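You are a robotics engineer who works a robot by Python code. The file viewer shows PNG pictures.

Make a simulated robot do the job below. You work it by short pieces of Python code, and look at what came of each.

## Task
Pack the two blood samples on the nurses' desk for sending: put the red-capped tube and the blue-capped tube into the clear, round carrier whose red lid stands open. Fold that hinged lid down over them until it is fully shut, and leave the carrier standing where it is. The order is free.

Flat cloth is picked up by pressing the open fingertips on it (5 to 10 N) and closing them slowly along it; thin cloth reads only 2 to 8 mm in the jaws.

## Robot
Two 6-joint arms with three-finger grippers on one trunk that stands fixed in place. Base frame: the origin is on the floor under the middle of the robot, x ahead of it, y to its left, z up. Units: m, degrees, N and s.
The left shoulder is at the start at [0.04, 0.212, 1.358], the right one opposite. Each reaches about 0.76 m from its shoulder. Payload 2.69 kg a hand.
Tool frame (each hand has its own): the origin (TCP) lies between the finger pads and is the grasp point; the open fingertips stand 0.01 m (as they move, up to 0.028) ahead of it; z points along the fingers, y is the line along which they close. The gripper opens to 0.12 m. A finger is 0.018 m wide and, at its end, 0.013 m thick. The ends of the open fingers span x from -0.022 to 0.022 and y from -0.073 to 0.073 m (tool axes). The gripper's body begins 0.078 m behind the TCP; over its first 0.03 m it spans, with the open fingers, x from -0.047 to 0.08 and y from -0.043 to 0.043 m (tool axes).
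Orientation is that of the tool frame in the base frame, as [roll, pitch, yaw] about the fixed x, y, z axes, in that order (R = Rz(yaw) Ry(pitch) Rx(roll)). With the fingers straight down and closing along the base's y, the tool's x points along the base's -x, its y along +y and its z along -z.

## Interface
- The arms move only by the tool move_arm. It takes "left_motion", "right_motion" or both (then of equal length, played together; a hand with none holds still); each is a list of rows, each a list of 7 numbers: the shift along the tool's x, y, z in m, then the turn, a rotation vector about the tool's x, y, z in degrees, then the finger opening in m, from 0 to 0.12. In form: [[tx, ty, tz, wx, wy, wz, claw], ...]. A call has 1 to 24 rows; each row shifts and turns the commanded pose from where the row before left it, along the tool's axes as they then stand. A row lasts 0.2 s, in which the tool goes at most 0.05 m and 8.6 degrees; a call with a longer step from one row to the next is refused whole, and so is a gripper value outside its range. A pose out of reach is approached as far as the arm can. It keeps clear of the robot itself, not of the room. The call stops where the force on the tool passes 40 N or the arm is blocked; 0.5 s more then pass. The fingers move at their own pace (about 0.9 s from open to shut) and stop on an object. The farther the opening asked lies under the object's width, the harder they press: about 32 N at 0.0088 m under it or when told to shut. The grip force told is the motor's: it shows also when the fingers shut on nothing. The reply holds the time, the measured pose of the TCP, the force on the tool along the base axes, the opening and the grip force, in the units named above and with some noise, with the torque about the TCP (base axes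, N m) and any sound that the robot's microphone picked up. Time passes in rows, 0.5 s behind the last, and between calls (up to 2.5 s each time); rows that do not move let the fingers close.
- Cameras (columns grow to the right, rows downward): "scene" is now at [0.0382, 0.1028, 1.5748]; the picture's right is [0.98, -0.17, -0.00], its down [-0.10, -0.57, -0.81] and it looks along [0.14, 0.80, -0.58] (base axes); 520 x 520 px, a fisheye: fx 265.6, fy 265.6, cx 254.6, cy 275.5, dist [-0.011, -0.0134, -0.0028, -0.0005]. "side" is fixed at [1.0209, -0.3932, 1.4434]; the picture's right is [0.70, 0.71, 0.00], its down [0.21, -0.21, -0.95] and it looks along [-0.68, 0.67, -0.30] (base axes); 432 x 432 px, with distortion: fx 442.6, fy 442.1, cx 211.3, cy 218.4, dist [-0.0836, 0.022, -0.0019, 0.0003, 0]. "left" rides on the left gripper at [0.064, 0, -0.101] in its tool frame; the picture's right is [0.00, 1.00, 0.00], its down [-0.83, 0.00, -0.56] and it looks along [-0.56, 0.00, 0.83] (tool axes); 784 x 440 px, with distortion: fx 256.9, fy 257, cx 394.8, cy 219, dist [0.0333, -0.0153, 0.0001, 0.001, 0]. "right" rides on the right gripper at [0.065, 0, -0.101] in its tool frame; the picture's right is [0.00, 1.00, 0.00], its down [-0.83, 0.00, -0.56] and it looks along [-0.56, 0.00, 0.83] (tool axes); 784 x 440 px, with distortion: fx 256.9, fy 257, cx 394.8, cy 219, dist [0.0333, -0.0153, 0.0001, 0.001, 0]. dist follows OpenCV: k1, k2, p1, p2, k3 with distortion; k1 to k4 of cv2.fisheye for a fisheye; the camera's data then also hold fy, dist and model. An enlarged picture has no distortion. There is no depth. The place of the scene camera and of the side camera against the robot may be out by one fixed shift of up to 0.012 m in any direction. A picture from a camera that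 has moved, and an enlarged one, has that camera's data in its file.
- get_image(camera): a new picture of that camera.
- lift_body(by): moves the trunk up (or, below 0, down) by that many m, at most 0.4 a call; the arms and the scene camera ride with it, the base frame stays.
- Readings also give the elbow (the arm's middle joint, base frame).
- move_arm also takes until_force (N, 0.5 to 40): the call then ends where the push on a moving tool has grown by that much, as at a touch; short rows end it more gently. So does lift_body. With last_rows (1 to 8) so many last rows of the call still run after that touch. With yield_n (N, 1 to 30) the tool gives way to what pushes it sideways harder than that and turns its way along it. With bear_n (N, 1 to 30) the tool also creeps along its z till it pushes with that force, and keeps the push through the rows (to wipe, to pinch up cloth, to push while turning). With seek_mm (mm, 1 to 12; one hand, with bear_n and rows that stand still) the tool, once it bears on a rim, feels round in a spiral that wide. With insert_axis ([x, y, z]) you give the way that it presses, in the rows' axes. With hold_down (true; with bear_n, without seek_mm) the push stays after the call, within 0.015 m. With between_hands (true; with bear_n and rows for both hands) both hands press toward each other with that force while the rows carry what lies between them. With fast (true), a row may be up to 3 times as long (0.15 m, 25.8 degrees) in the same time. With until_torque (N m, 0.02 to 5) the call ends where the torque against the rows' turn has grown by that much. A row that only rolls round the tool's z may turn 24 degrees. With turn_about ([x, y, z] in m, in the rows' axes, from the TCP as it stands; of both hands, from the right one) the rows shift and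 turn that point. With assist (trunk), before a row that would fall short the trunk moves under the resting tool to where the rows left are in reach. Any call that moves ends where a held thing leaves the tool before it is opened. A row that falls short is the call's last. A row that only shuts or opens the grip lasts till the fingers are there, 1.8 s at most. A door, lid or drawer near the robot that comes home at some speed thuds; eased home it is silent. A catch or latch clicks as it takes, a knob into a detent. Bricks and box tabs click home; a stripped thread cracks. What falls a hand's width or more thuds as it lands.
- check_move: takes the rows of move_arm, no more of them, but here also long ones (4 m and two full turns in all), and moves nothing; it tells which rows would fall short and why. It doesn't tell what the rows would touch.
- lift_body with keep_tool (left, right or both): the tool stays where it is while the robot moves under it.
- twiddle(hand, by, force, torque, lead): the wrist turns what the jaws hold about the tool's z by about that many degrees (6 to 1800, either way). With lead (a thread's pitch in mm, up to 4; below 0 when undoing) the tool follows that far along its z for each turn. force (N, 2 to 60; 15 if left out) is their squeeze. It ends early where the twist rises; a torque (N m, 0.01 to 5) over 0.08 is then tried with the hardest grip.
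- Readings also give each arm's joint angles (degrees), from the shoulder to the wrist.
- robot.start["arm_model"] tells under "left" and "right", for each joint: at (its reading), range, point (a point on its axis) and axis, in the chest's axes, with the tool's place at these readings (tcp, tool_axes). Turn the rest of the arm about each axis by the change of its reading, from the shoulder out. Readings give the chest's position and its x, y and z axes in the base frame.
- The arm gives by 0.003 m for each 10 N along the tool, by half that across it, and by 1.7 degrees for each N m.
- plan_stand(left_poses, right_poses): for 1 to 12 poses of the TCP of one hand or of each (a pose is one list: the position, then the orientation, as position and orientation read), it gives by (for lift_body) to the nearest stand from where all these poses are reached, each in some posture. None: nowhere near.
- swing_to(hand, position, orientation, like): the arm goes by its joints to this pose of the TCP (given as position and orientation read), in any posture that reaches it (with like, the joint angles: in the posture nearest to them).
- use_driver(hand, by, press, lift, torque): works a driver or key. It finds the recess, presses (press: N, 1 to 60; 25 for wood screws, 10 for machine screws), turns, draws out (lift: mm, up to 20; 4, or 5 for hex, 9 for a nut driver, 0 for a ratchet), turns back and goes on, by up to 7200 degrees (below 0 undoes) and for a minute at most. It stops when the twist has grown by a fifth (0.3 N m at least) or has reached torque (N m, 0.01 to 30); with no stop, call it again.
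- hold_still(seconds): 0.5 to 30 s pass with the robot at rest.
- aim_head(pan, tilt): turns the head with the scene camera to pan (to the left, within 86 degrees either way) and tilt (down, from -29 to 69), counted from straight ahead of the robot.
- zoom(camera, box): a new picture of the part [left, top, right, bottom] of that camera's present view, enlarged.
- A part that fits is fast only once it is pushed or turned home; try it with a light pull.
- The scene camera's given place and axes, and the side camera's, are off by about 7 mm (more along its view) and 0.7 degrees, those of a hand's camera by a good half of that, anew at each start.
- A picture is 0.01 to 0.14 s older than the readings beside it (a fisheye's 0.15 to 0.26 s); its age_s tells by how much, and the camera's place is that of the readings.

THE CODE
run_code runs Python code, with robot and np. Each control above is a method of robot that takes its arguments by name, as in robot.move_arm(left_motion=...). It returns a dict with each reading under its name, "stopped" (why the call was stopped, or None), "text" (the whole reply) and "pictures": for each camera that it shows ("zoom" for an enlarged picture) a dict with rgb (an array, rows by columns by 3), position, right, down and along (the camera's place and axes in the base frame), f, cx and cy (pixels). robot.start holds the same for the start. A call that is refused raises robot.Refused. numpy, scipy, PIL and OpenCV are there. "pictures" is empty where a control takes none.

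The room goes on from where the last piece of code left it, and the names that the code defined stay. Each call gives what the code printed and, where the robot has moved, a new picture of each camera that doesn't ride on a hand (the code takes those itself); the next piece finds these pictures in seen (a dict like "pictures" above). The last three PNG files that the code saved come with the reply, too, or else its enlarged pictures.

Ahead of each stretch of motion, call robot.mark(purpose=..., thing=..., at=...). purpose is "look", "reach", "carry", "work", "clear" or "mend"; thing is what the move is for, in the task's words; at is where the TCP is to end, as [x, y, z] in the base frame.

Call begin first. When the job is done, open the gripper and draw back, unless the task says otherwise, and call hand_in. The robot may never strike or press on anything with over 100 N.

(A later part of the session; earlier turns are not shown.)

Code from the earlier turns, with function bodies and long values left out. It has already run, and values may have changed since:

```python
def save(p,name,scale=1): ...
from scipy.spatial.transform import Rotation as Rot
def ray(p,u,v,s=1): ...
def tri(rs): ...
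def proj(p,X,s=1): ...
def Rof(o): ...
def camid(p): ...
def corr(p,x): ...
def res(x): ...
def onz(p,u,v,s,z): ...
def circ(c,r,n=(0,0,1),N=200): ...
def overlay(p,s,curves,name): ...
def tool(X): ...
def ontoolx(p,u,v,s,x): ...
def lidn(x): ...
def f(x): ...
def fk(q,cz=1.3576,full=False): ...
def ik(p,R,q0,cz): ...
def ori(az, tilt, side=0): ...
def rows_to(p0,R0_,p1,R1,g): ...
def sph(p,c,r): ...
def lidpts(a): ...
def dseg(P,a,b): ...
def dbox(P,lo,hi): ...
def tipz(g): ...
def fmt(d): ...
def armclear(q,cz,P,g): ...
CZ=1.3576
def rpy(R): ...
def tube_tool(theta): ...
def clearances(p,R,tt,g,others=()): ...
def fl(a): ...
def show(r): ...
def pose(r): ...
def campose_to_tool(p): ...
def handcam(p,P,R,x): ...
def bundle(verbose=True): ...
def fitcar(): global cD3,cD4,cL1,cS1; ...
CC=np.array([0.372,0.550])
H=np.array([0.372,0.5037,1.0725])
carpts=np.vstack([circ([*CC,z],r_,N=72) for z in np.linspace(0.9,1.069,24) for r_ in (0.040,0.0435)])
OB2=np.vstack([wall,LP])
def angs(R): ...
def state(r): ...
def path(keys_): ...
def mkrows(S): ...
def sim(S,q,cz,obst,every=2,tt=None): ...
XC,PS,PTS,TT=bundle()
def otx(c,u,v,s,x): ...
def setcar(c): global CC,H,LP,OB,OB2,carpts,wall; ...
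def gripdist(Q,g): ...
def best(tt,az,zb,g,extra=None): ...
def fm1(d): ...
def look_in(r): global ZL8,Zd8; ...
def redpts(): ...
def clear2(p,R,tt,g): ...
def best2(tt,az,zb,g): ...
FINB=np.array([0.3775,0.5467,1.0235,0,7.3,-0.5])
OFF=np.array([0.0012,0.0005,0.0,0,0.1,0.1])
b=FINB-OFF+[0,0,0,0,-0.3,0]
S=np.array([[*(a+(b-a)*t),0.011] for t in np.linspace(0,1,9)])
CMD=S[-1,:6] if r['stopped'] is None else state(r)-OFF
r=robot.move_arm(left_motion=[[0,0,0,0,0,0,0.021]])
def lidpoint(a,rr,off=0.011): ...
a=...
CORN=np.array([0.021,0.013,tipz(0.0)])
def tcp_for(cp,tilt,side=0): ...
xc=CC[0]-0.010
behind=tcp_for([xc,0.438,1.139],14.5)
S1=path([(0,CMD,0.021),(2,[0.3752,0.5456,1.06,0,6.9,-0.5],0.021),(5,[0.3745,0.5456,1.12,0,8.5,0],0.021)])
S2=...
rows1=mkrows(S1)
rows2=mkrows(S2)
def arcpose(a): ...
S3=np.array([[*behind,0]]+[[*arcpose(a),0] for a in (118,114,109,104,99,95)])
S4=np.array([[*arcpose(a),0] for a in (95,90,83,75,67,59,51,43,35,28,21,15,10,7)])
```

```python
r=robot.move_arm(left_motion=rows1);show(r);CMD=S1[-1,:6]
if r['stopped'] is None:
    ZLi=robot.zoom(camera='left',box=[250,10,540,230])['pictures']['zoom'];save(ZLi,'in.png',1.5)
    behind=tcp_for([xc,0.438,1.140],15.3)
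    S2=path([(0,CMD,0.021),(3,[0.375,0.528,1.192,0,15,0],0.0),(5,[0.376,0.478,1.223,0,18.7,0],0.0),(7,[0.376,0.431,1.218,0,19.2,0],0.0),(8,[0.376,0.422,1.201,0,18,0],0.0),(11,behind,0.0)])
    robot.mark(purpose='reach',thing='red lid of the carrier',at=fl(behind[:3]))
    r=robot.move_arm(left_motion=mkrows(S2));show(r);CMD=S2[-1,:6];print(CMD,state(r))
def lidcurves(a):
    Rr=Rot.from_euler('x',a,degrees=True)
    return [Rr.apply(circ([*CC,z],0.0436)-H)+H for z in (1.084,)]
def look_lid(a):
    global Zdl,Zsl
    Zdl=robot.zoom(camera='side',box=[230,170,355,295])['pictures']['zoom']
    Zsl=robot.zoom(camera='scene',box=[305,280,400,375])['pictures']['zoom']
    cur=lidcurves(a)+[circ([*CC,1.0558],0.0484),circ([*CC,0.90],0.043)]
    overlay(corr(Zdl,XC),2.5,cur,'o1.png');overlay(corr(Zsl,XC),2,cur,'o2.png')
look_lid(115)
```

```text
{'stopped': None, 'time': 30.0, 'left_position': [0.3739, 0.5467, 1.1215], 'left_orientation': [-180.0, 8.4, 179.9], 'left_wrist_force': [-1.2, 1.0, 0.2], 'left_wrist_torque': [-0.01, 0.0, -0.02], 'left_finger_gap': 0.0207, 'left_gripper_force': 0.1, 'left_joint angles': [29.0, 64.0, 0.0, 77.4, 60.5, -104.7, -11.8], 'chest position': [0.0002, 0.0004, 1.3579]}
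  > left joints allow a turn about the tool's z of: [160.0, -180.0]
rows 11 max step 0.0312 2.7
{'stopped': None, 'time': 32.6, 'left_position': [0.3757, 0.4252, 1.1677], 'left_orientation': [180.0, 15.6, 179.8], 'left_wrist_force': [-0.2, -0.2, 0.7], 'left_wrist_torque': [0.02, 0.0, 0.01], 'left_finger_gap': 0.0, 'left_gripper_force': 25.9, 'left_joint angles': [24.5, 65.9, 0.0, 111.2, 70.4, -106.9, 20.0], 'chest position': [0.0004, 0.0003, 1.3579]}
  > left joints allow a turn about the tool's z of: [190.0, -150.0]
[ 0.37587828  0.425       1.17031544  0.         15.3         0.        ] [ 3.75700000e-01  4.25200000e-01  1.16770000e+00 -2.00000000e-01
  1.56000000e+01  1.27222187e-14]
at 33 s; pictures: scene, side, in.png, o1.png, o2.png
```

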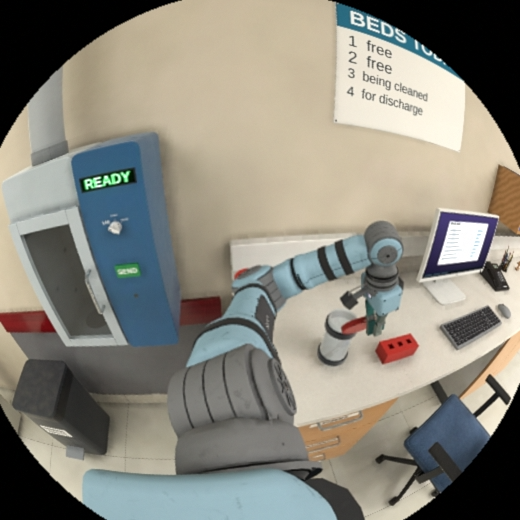

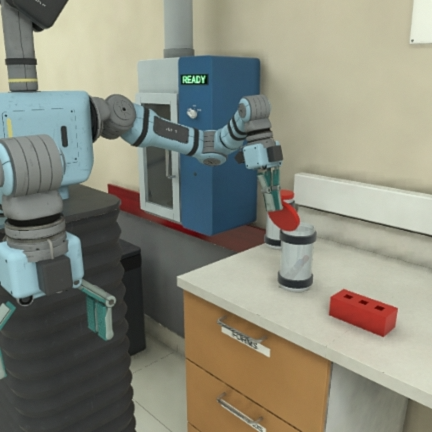

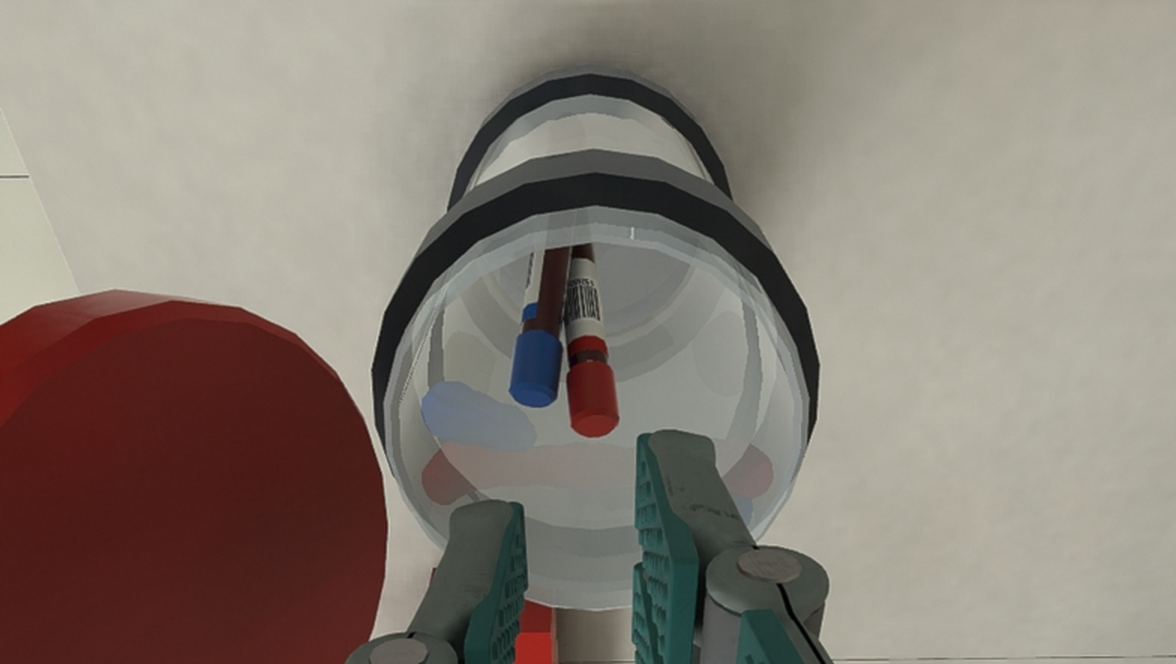

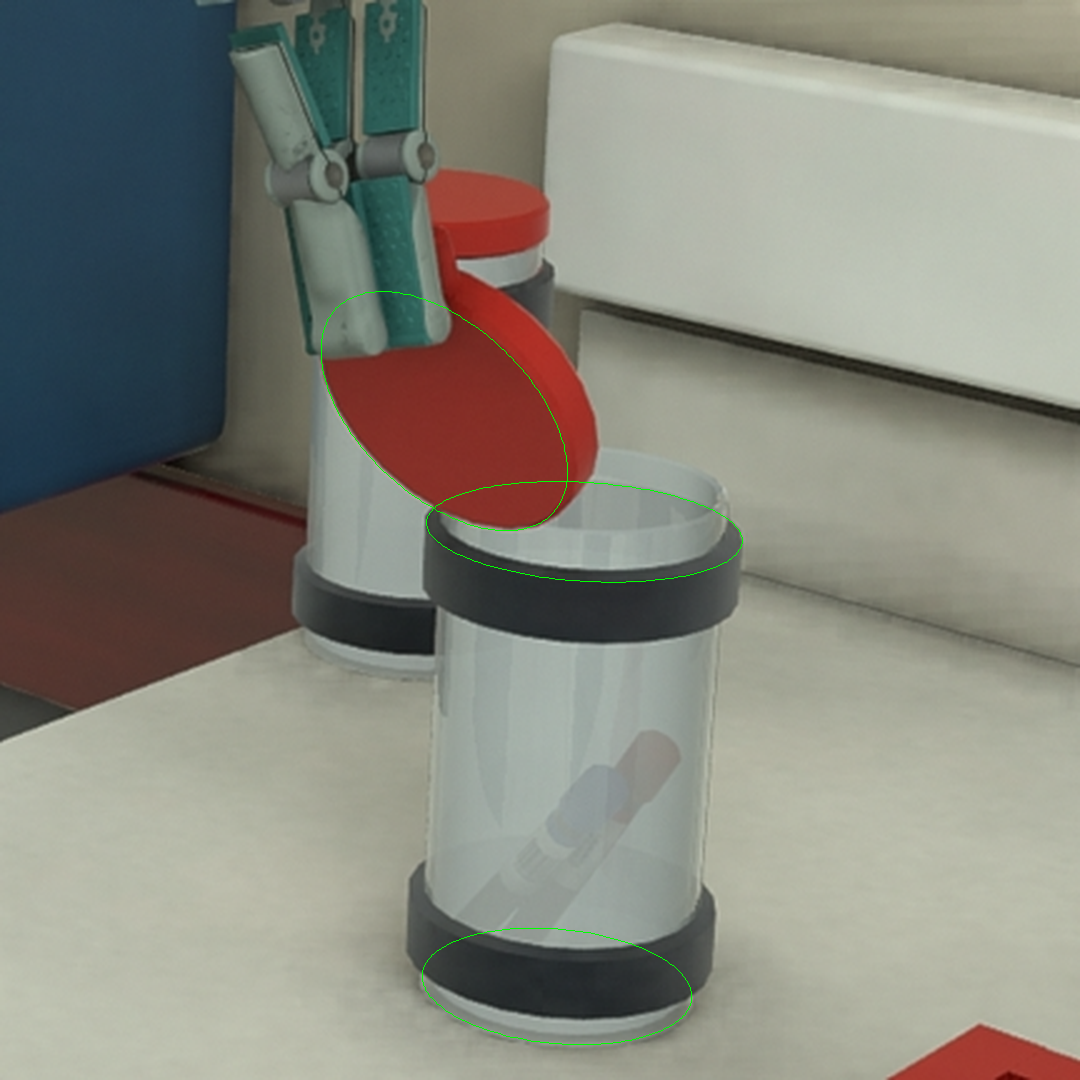

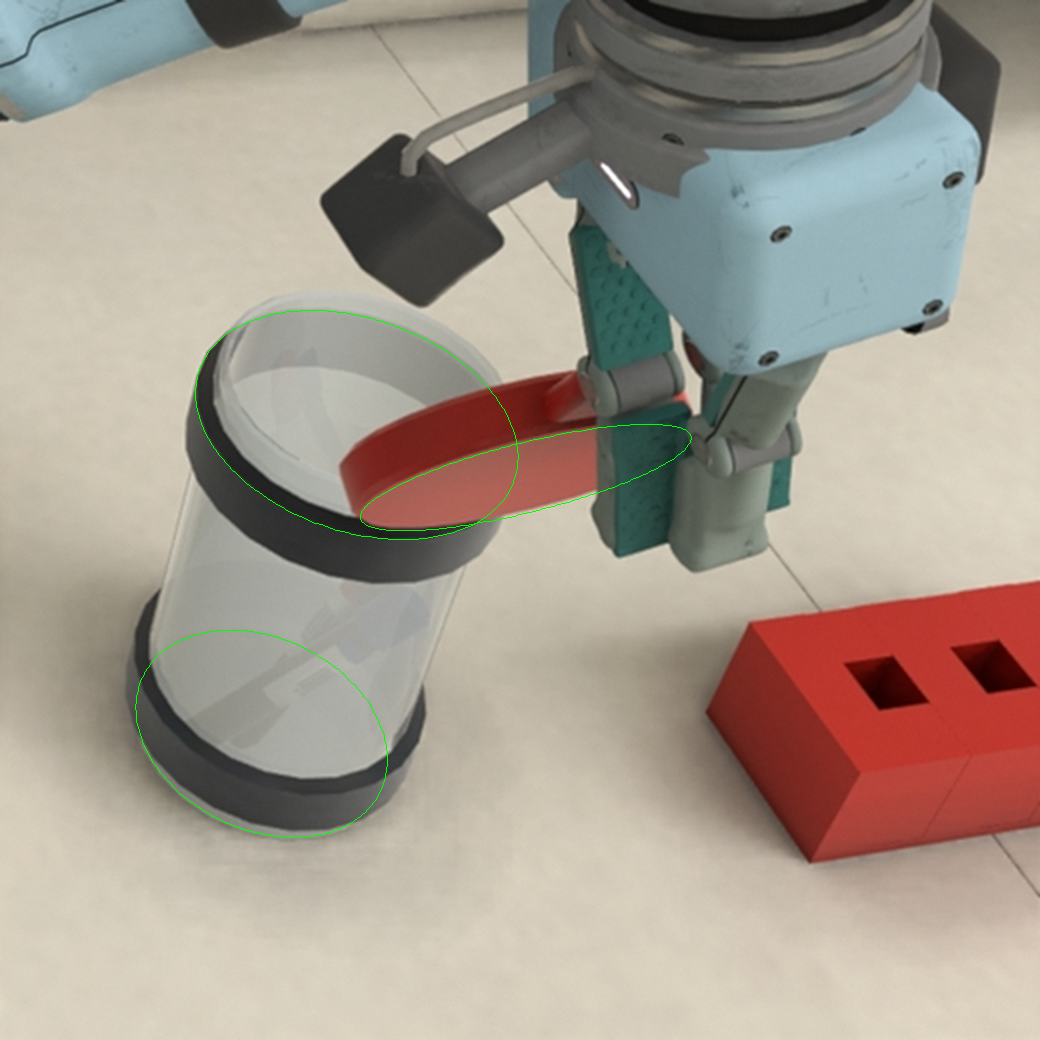

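```python
robot.mark(purpose='work',thing='red lid of the carrier',at=fl(arcpose(0)[:3]))
S3=np.array([[*CMD,0]]+[[*arcpose(a),0] for a in (118,114,109,104,99,94)])
r=robot.move_arm(left_motion=mkrows(S3));show(r);CMD=S3[-1,:6];print(CMD,state(r))
look_lid(94)
```

```text
rows 6 max step 0.0093 0.8
{'stopped': None, 'time': 34.2, 'left_position': [0.3767, 0.4745, 1.1839], 'left_orientation': [-179.9, 14.6, 179.9], 'left_wrist_force': [-0.4, -0.7, 0.3], 'left_wrist_torque': [0.02, 0.0, 0.04], 'left_finger_gap': 0.0, 'left_gripper_force': 25.7, 'left_joint angles': [26.7, 70.8, 0.0, 100.0, 73.4, -105.2, 9.8], 'chest position': [0.0002, 0.0006, 1.3579]}
  > left joints allow a turn about the tool's z of: [180.0, -160.0]
[ 0.37630023  0.47394871  1.18285878  0.         14.5         0.        ] [ 0.3767      0.4745      1.1839     -0.12520696 14.60002129 -0.09677091]
at 34 s; pictures: scene, side, o1.png, o2.png
```

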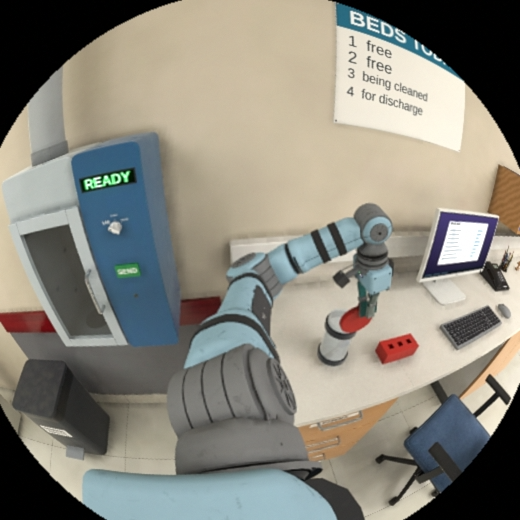

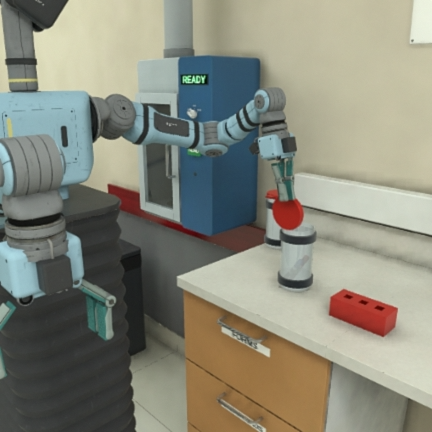

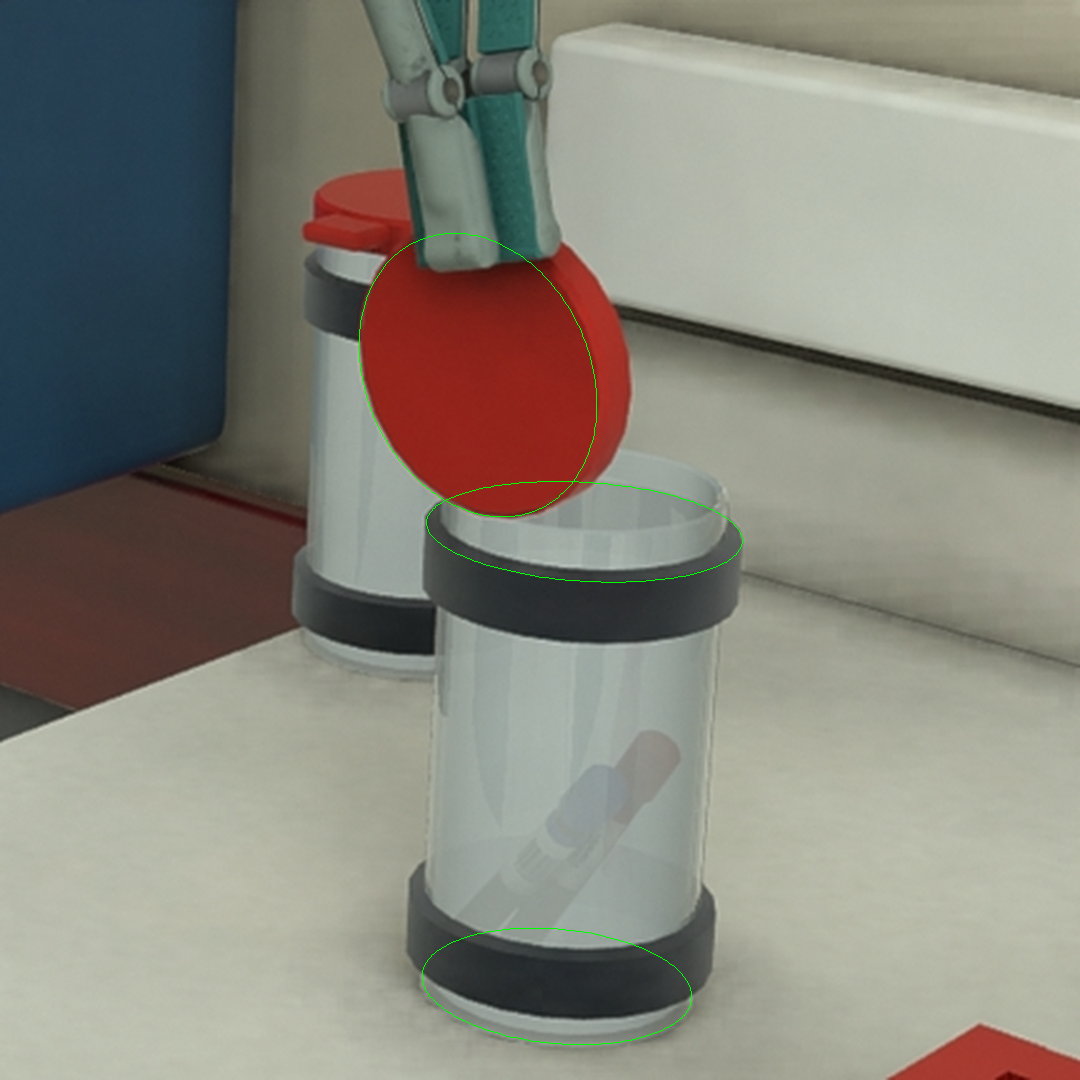

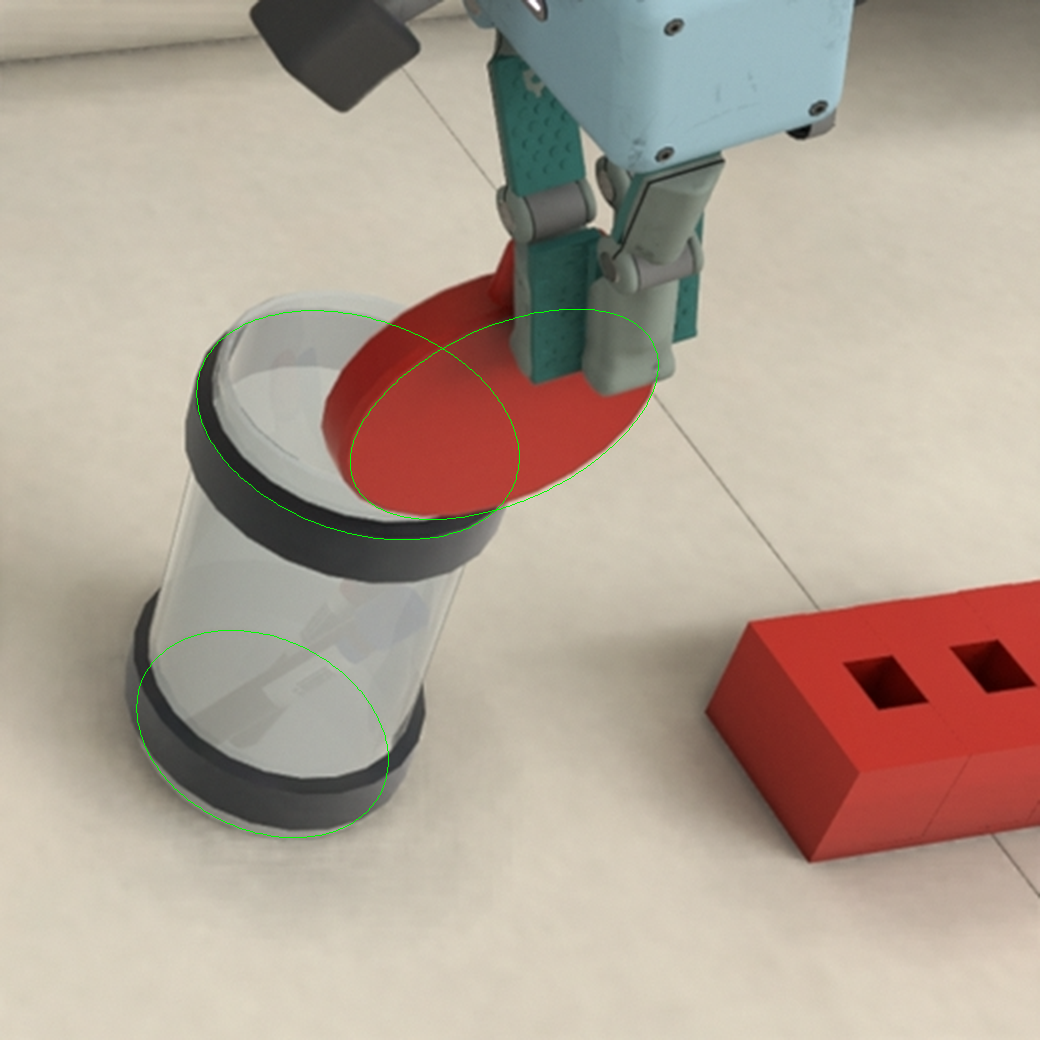

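```python
S4=np.array([[*CMD,0]]+[[*arcpose(a),0] for a in (90,83,75,67,59,51,43,35,28,21,15,11,8)])
r=robot.move_arm(left_motion=mkrows(S4));show(r);CMD=S4[-1,:6];print(CMD,state(r))
look_lid(8)
```

```text
rows 13 max step 0.011 1.1
{'stopped': None, 'time': 37.2, 'left_position': [0.3801, 0.5623, 1.122], 'left_orientation': [180.0, 6.2, 179.8], 'left_wrist_force': [0.1, -0.5, 0.2], 'left_wrist_torque': [-0.01, 0.04, 0.02], 'left_finger_gap': 0.0, 'left_gripper_force': 25.5, 'left_joint angles': [37.4, 59.4, 0.0, 68.9, 51.1, -109.0, -19.4], 'chest position': [0.0005, 0.0005, 1.3579]}
  > left joints allow a turn about the tool's z of: [150.0, -190.0]
[0.38044396 0.5598681  1.12159949 0.         6.32214446 0.        ] [ 3.80100000e-01  5.62300000e-01  1.12200000e+00 -2.00000000e-01
  6.20000000e+00  1.27222187e-14]
at 37 s; pictures: scene, side, o1.png, o2.png
```

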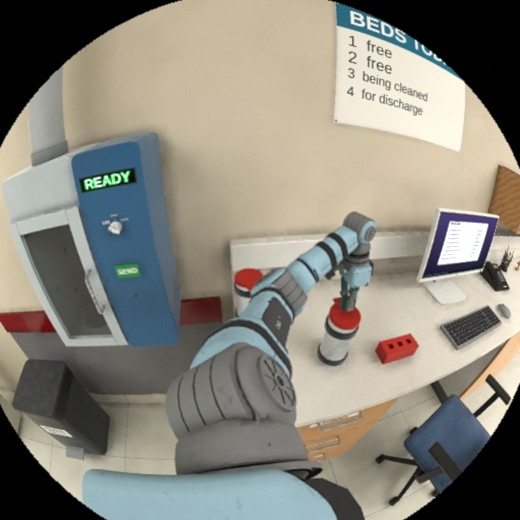

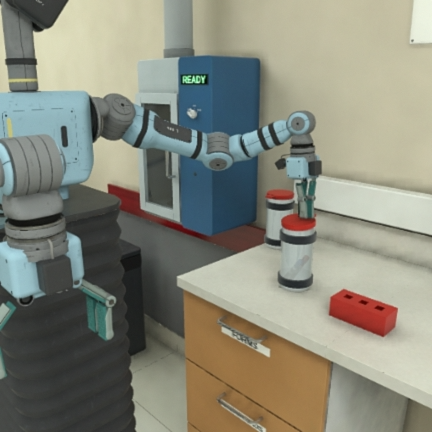

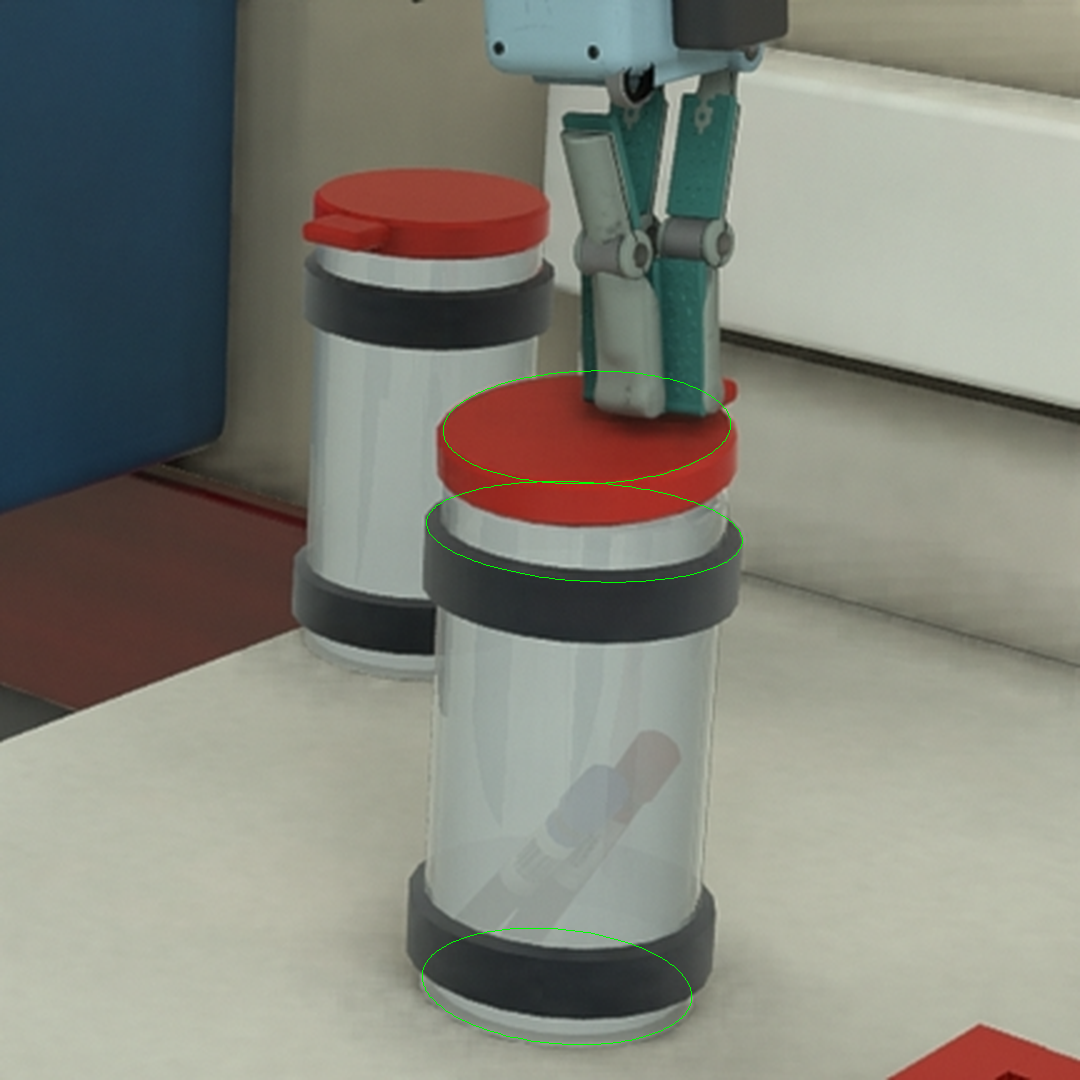

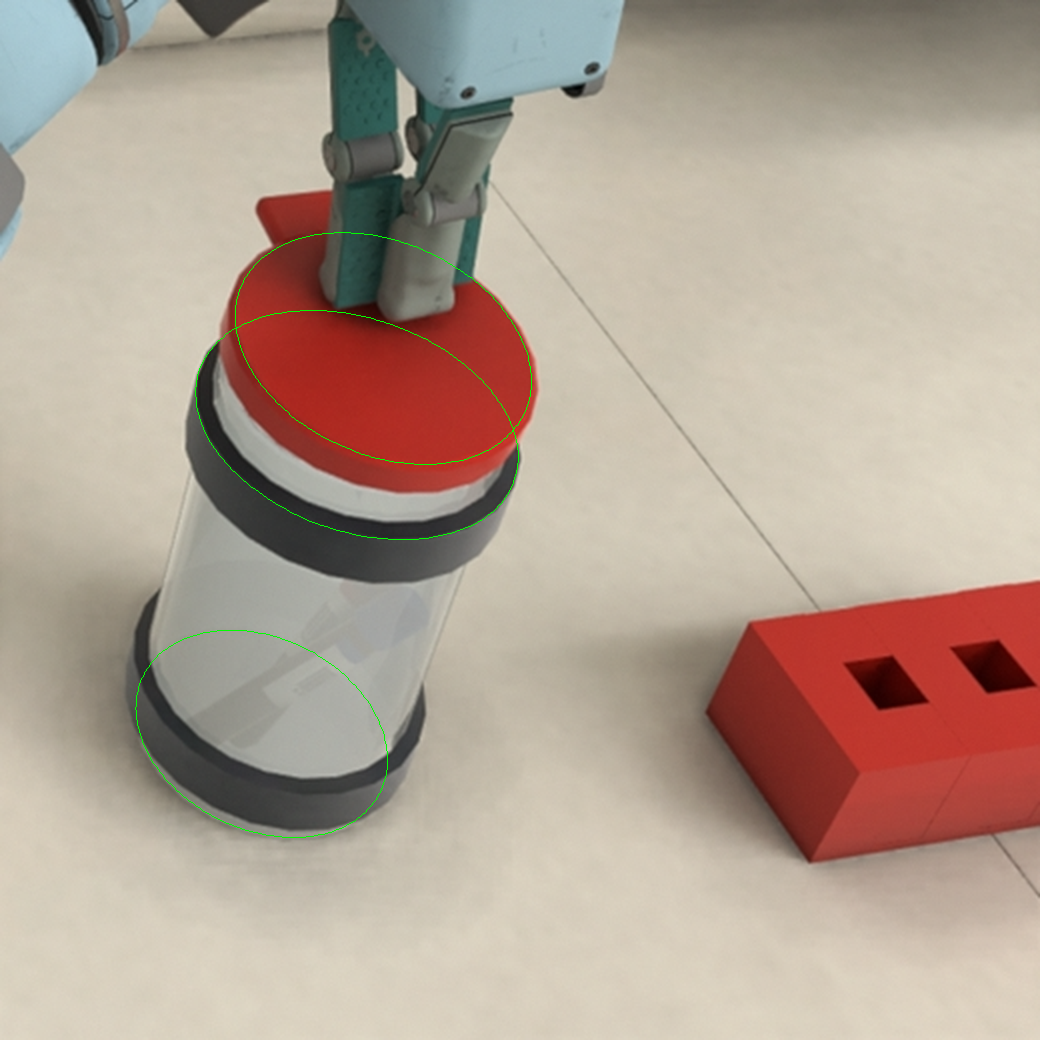

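```python
S5=np.array([[*(CMD+np.array([0.0008,0,-0.018,0,-2.3,0])*t),0] for t in np.linspace(0,1,10)])
r=robot.move_arm(left_motion=mkrows(S5),until_force=8);show(r);print(state(r))
look_lid(0)
Zc=robot.zoom(camera='side',box=[258,180,330,252])['pictures']['zoom'];save(Zc,'c.png',2.5)
```

```text
rows 9 max step 0.002 0.3
{'stopped': "stopped in row 8 (left hand): the force on the tool changed by as much as was asked; the commanded pose now lies on the row's line, as far along as the tool got", 'time': 39.3, 'left_position': [0.3798, 0.5596, 1.1135], 'left_orientation': [180.0, 4.6, 179.8], 'left_wrist_force': [-1.1, -0.1, 2.1], 'left_wrist_torque': [0.03, 0.05, -0.01], 'left_finger_gap': 0.0, 'left_gripper_force': 25.9, 'left_joint angles': [38.7, 57.5, 0.0, 66.7, 48.0, -109.9, -20.9], 'chest position': [0.0, 0.0003, 1.3579]}
  > left joints allow a turn about the tool's z of: [150.0, -190.0]
  > heard: click
  > stopped in row 8 (left hand): the force on the tool changed by as much as was asked; the commanded pose now lies on the row's line, as far along as the tool got
[ 3.79800000e-01  5.59600000e-01  1.11350000e+00 -2.00000000e-01
  4.60000000e+00  1.27222187e-14]
at 39 s; pictures: scene, side, o1.png, o2.png, c.png
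```

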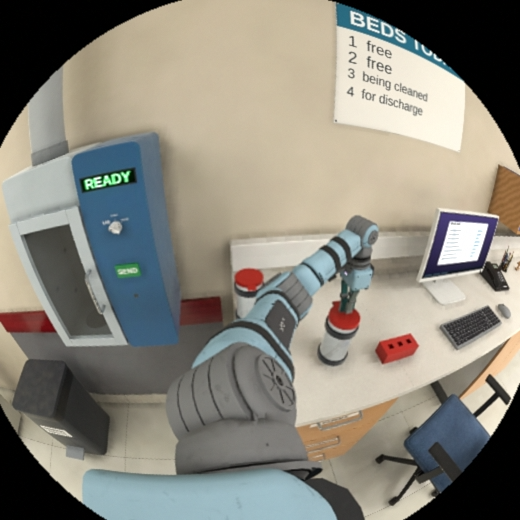

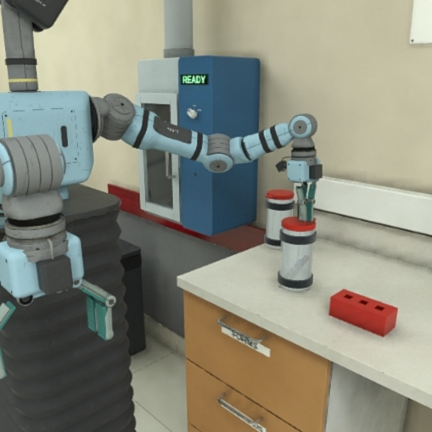

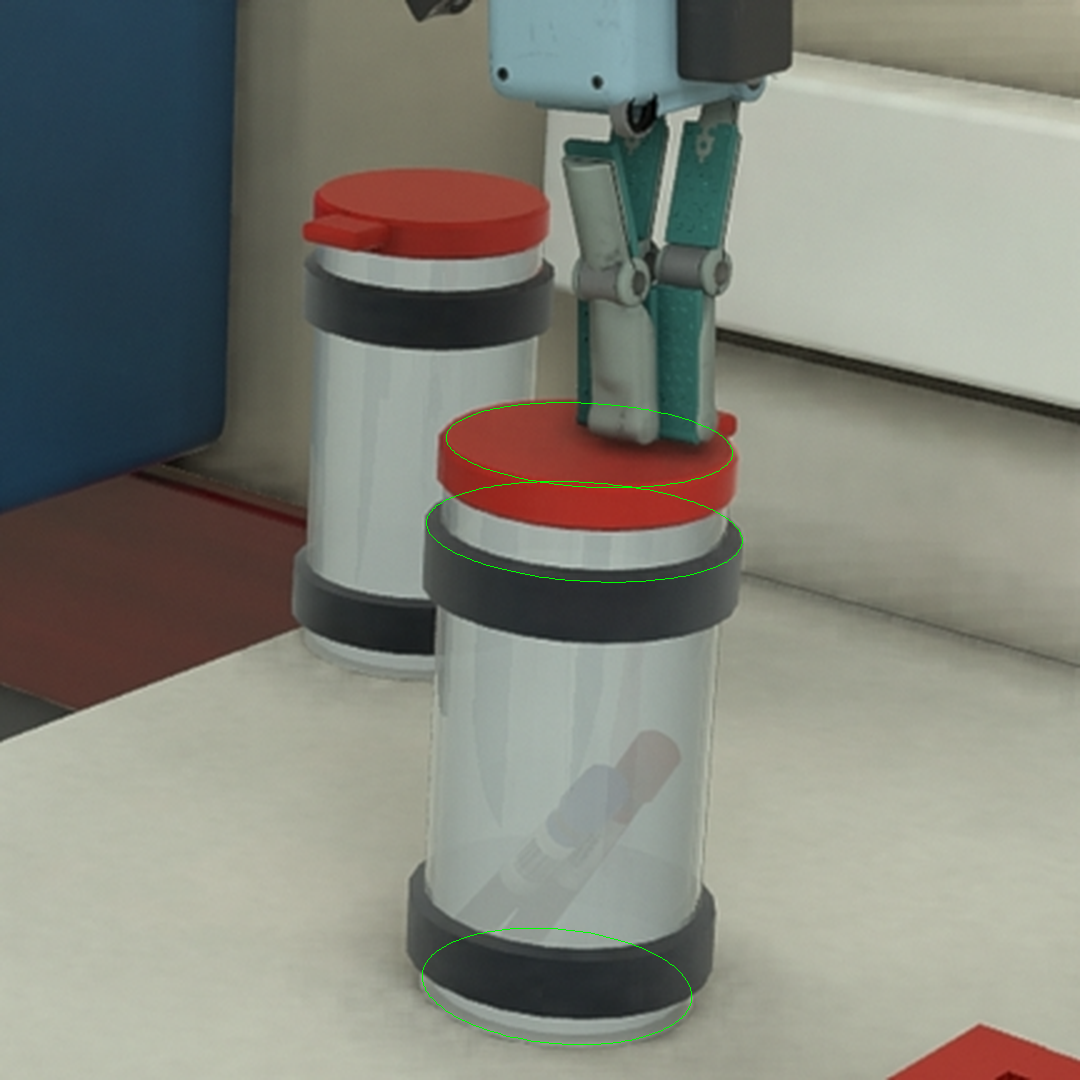

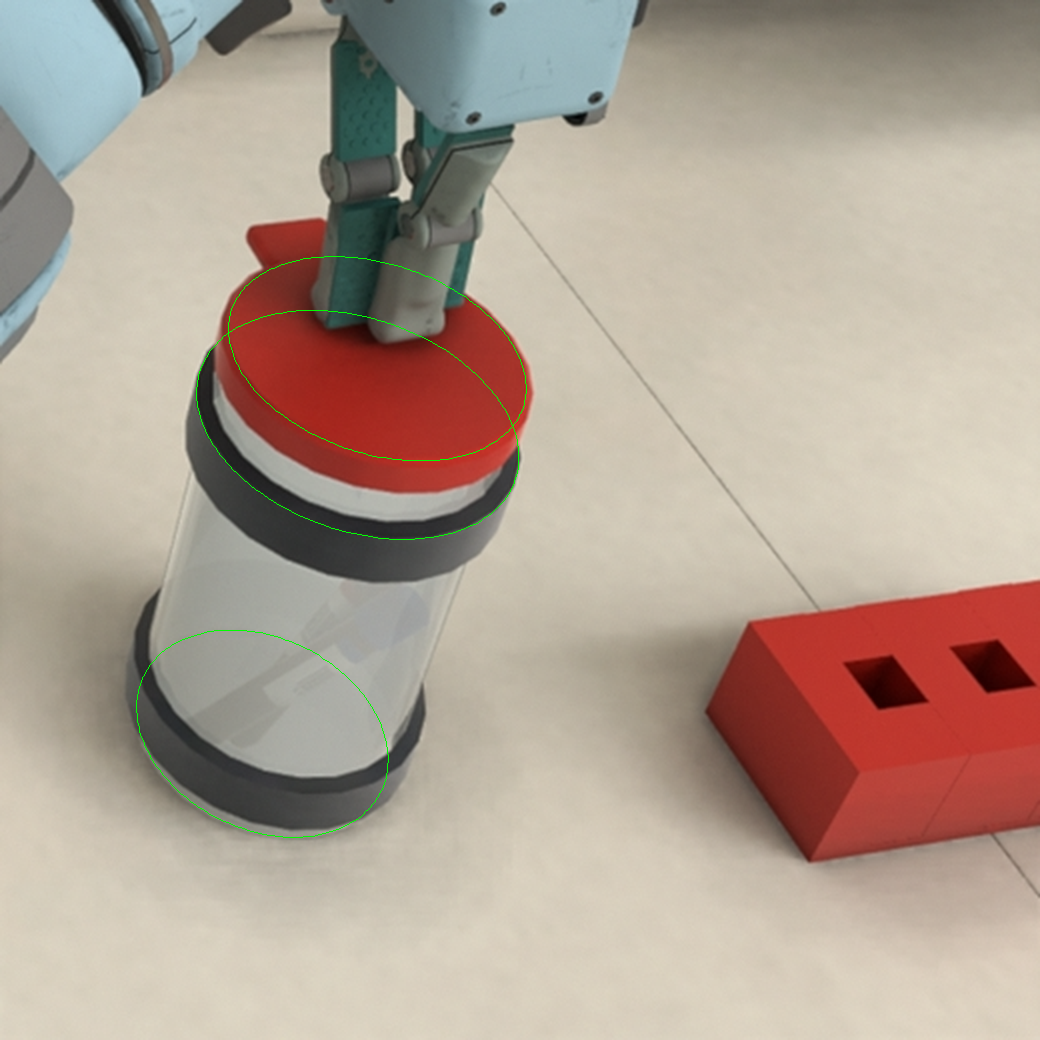

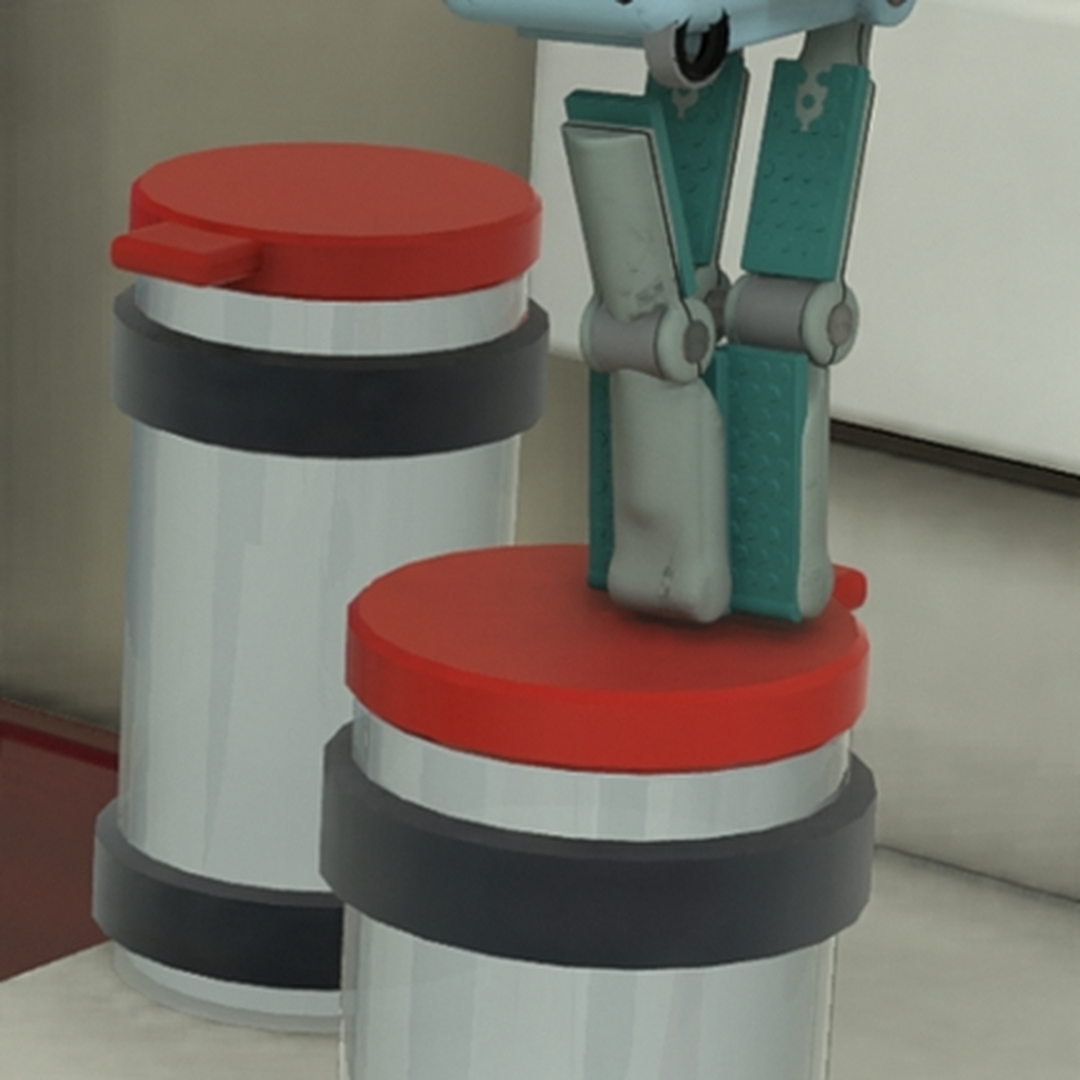

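```python
CMD=state(r)
END=[0.39,0.45,1.225,0,21,0]
S6=path([(0,CMD,0.0),(2,[0.380,0.553,1.148,0,10,0],0.03),(5,[0.384,0.50,1.205,0,17.5,0],0.12),(8,END,0.12)])
rows=mkrows(S6);rows[0][6]=0.0
sim(S6,r['left_joint angles'],CZ,lidpts(0),1)
ck=robot.check_move(left_motion=rows);print(ck['text'])
if 'every row' in ck['text']:
    robot.mark(purpose='clear',thing='red lid of the carrier',at=END[:3])
    r=robot.move_arm(left_motion=rows);show(r)
    look_lid(0)
    Zc2=robot.zoom(camera='side',box=[258,180,330,252])['pictures']['zoom'];save(Zc2,'c.png',2.5)
```

```text
rows 8 max step 0.0296 3.4
0 [0.38  0.56  1.114] [-0.  5.  0.] [  38.   58.   67.   48. -110.  -21.] 0.0 {'up': 202, 'fore': 168, 'wrist': 136, 'body': 105, 'fing': 2}
1 [0.38  0.558 1.126] [-0.  7.  0.] [  37.   60.   70.   52. -109.  -18.] 0.0 {'up': 209, 'fore': 179, 'wrist': 148, 'body': 117, 'fing': 13}
2 [0.38  0.553 1.148] [ 0. 10.  0.] [  35.   64.   76.   59. -108.  -14.] 0.0 {'up': 224, 'fore': 198, 'wrist': 169, 'body': 136, 'fing': 32}
3 [0.381 0.541 1.169] [ 0. 13.  0.] [  33.   67.   81.   65. -107.   -8.] 0.0 {'up': 238, 'fore': 215, 'wrist': 188, 'body': 155, 'fing': 54}
4 [0.382 0.52  1.19 ] [ 0. 15.  0.] [  31.   70.   88.   70. -105.   -1.] 0.0 {'up': 251, 'fore': 232, 'wrist': 207, 'body': 174, 'fing': 83}
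5 [0.384 0.5   1.205] [ 0. 18.  0.] [  31.   72.   94.   73. -105.    4.] 0.0 {'up': 257, 'fore': 242, 'wrist': 222, 'body': 187, 'fing': 105}
6 [0.386 0.479 1.215] [ 0. 19.  0.] [  31.   72.   99.   74. -105.    9.] 0.0 {'up': 257, 'fore': 245, 'wrist': 231, 'body': 195, 'fing': 114}
7 [0.389 0.459 1.222] [ 0. 20.  0.] [  33.   70.  104.   74. -107.   14.] 0.0 {'up': 249, 'fore': 243, 'wrist': 241, 'body': 202, 'fing': 121}
8 [0.39  0.45  1.225] [ 0. 21.  0.] [  34.   69.  106.   73. -108.   15.] 0.0 {'up': 244, 'fore': 240, 'wrist': 245, 'body': 205, 'fing': 124}
every row is in reach
{'stopped': None, 'time': 41.5, 'left_position': [0.3912, 0.4518, 1.2229], 'left_orientation': [179.8, 21.0, 180.0], 'left_wrist_force': [0.6, -0.6, 0.7], 'left_wrist_torque': [-0.02, -0.05, 0.01], 'left_finger_gap': 0.1197, 'left_gripper_force': 0.1, 'left_joint angles': [33.9, 68.6, 0.0, 105.5, 72.5, -108.1, 15.1], 'chest position': [0.0002, 0.0006, 1.3579]}
  > left joints allow a turn about the tool's z of: [180.0, -150.0]
at 41 s; pictures: scene, side, o1.png, o2.png, c.png
```

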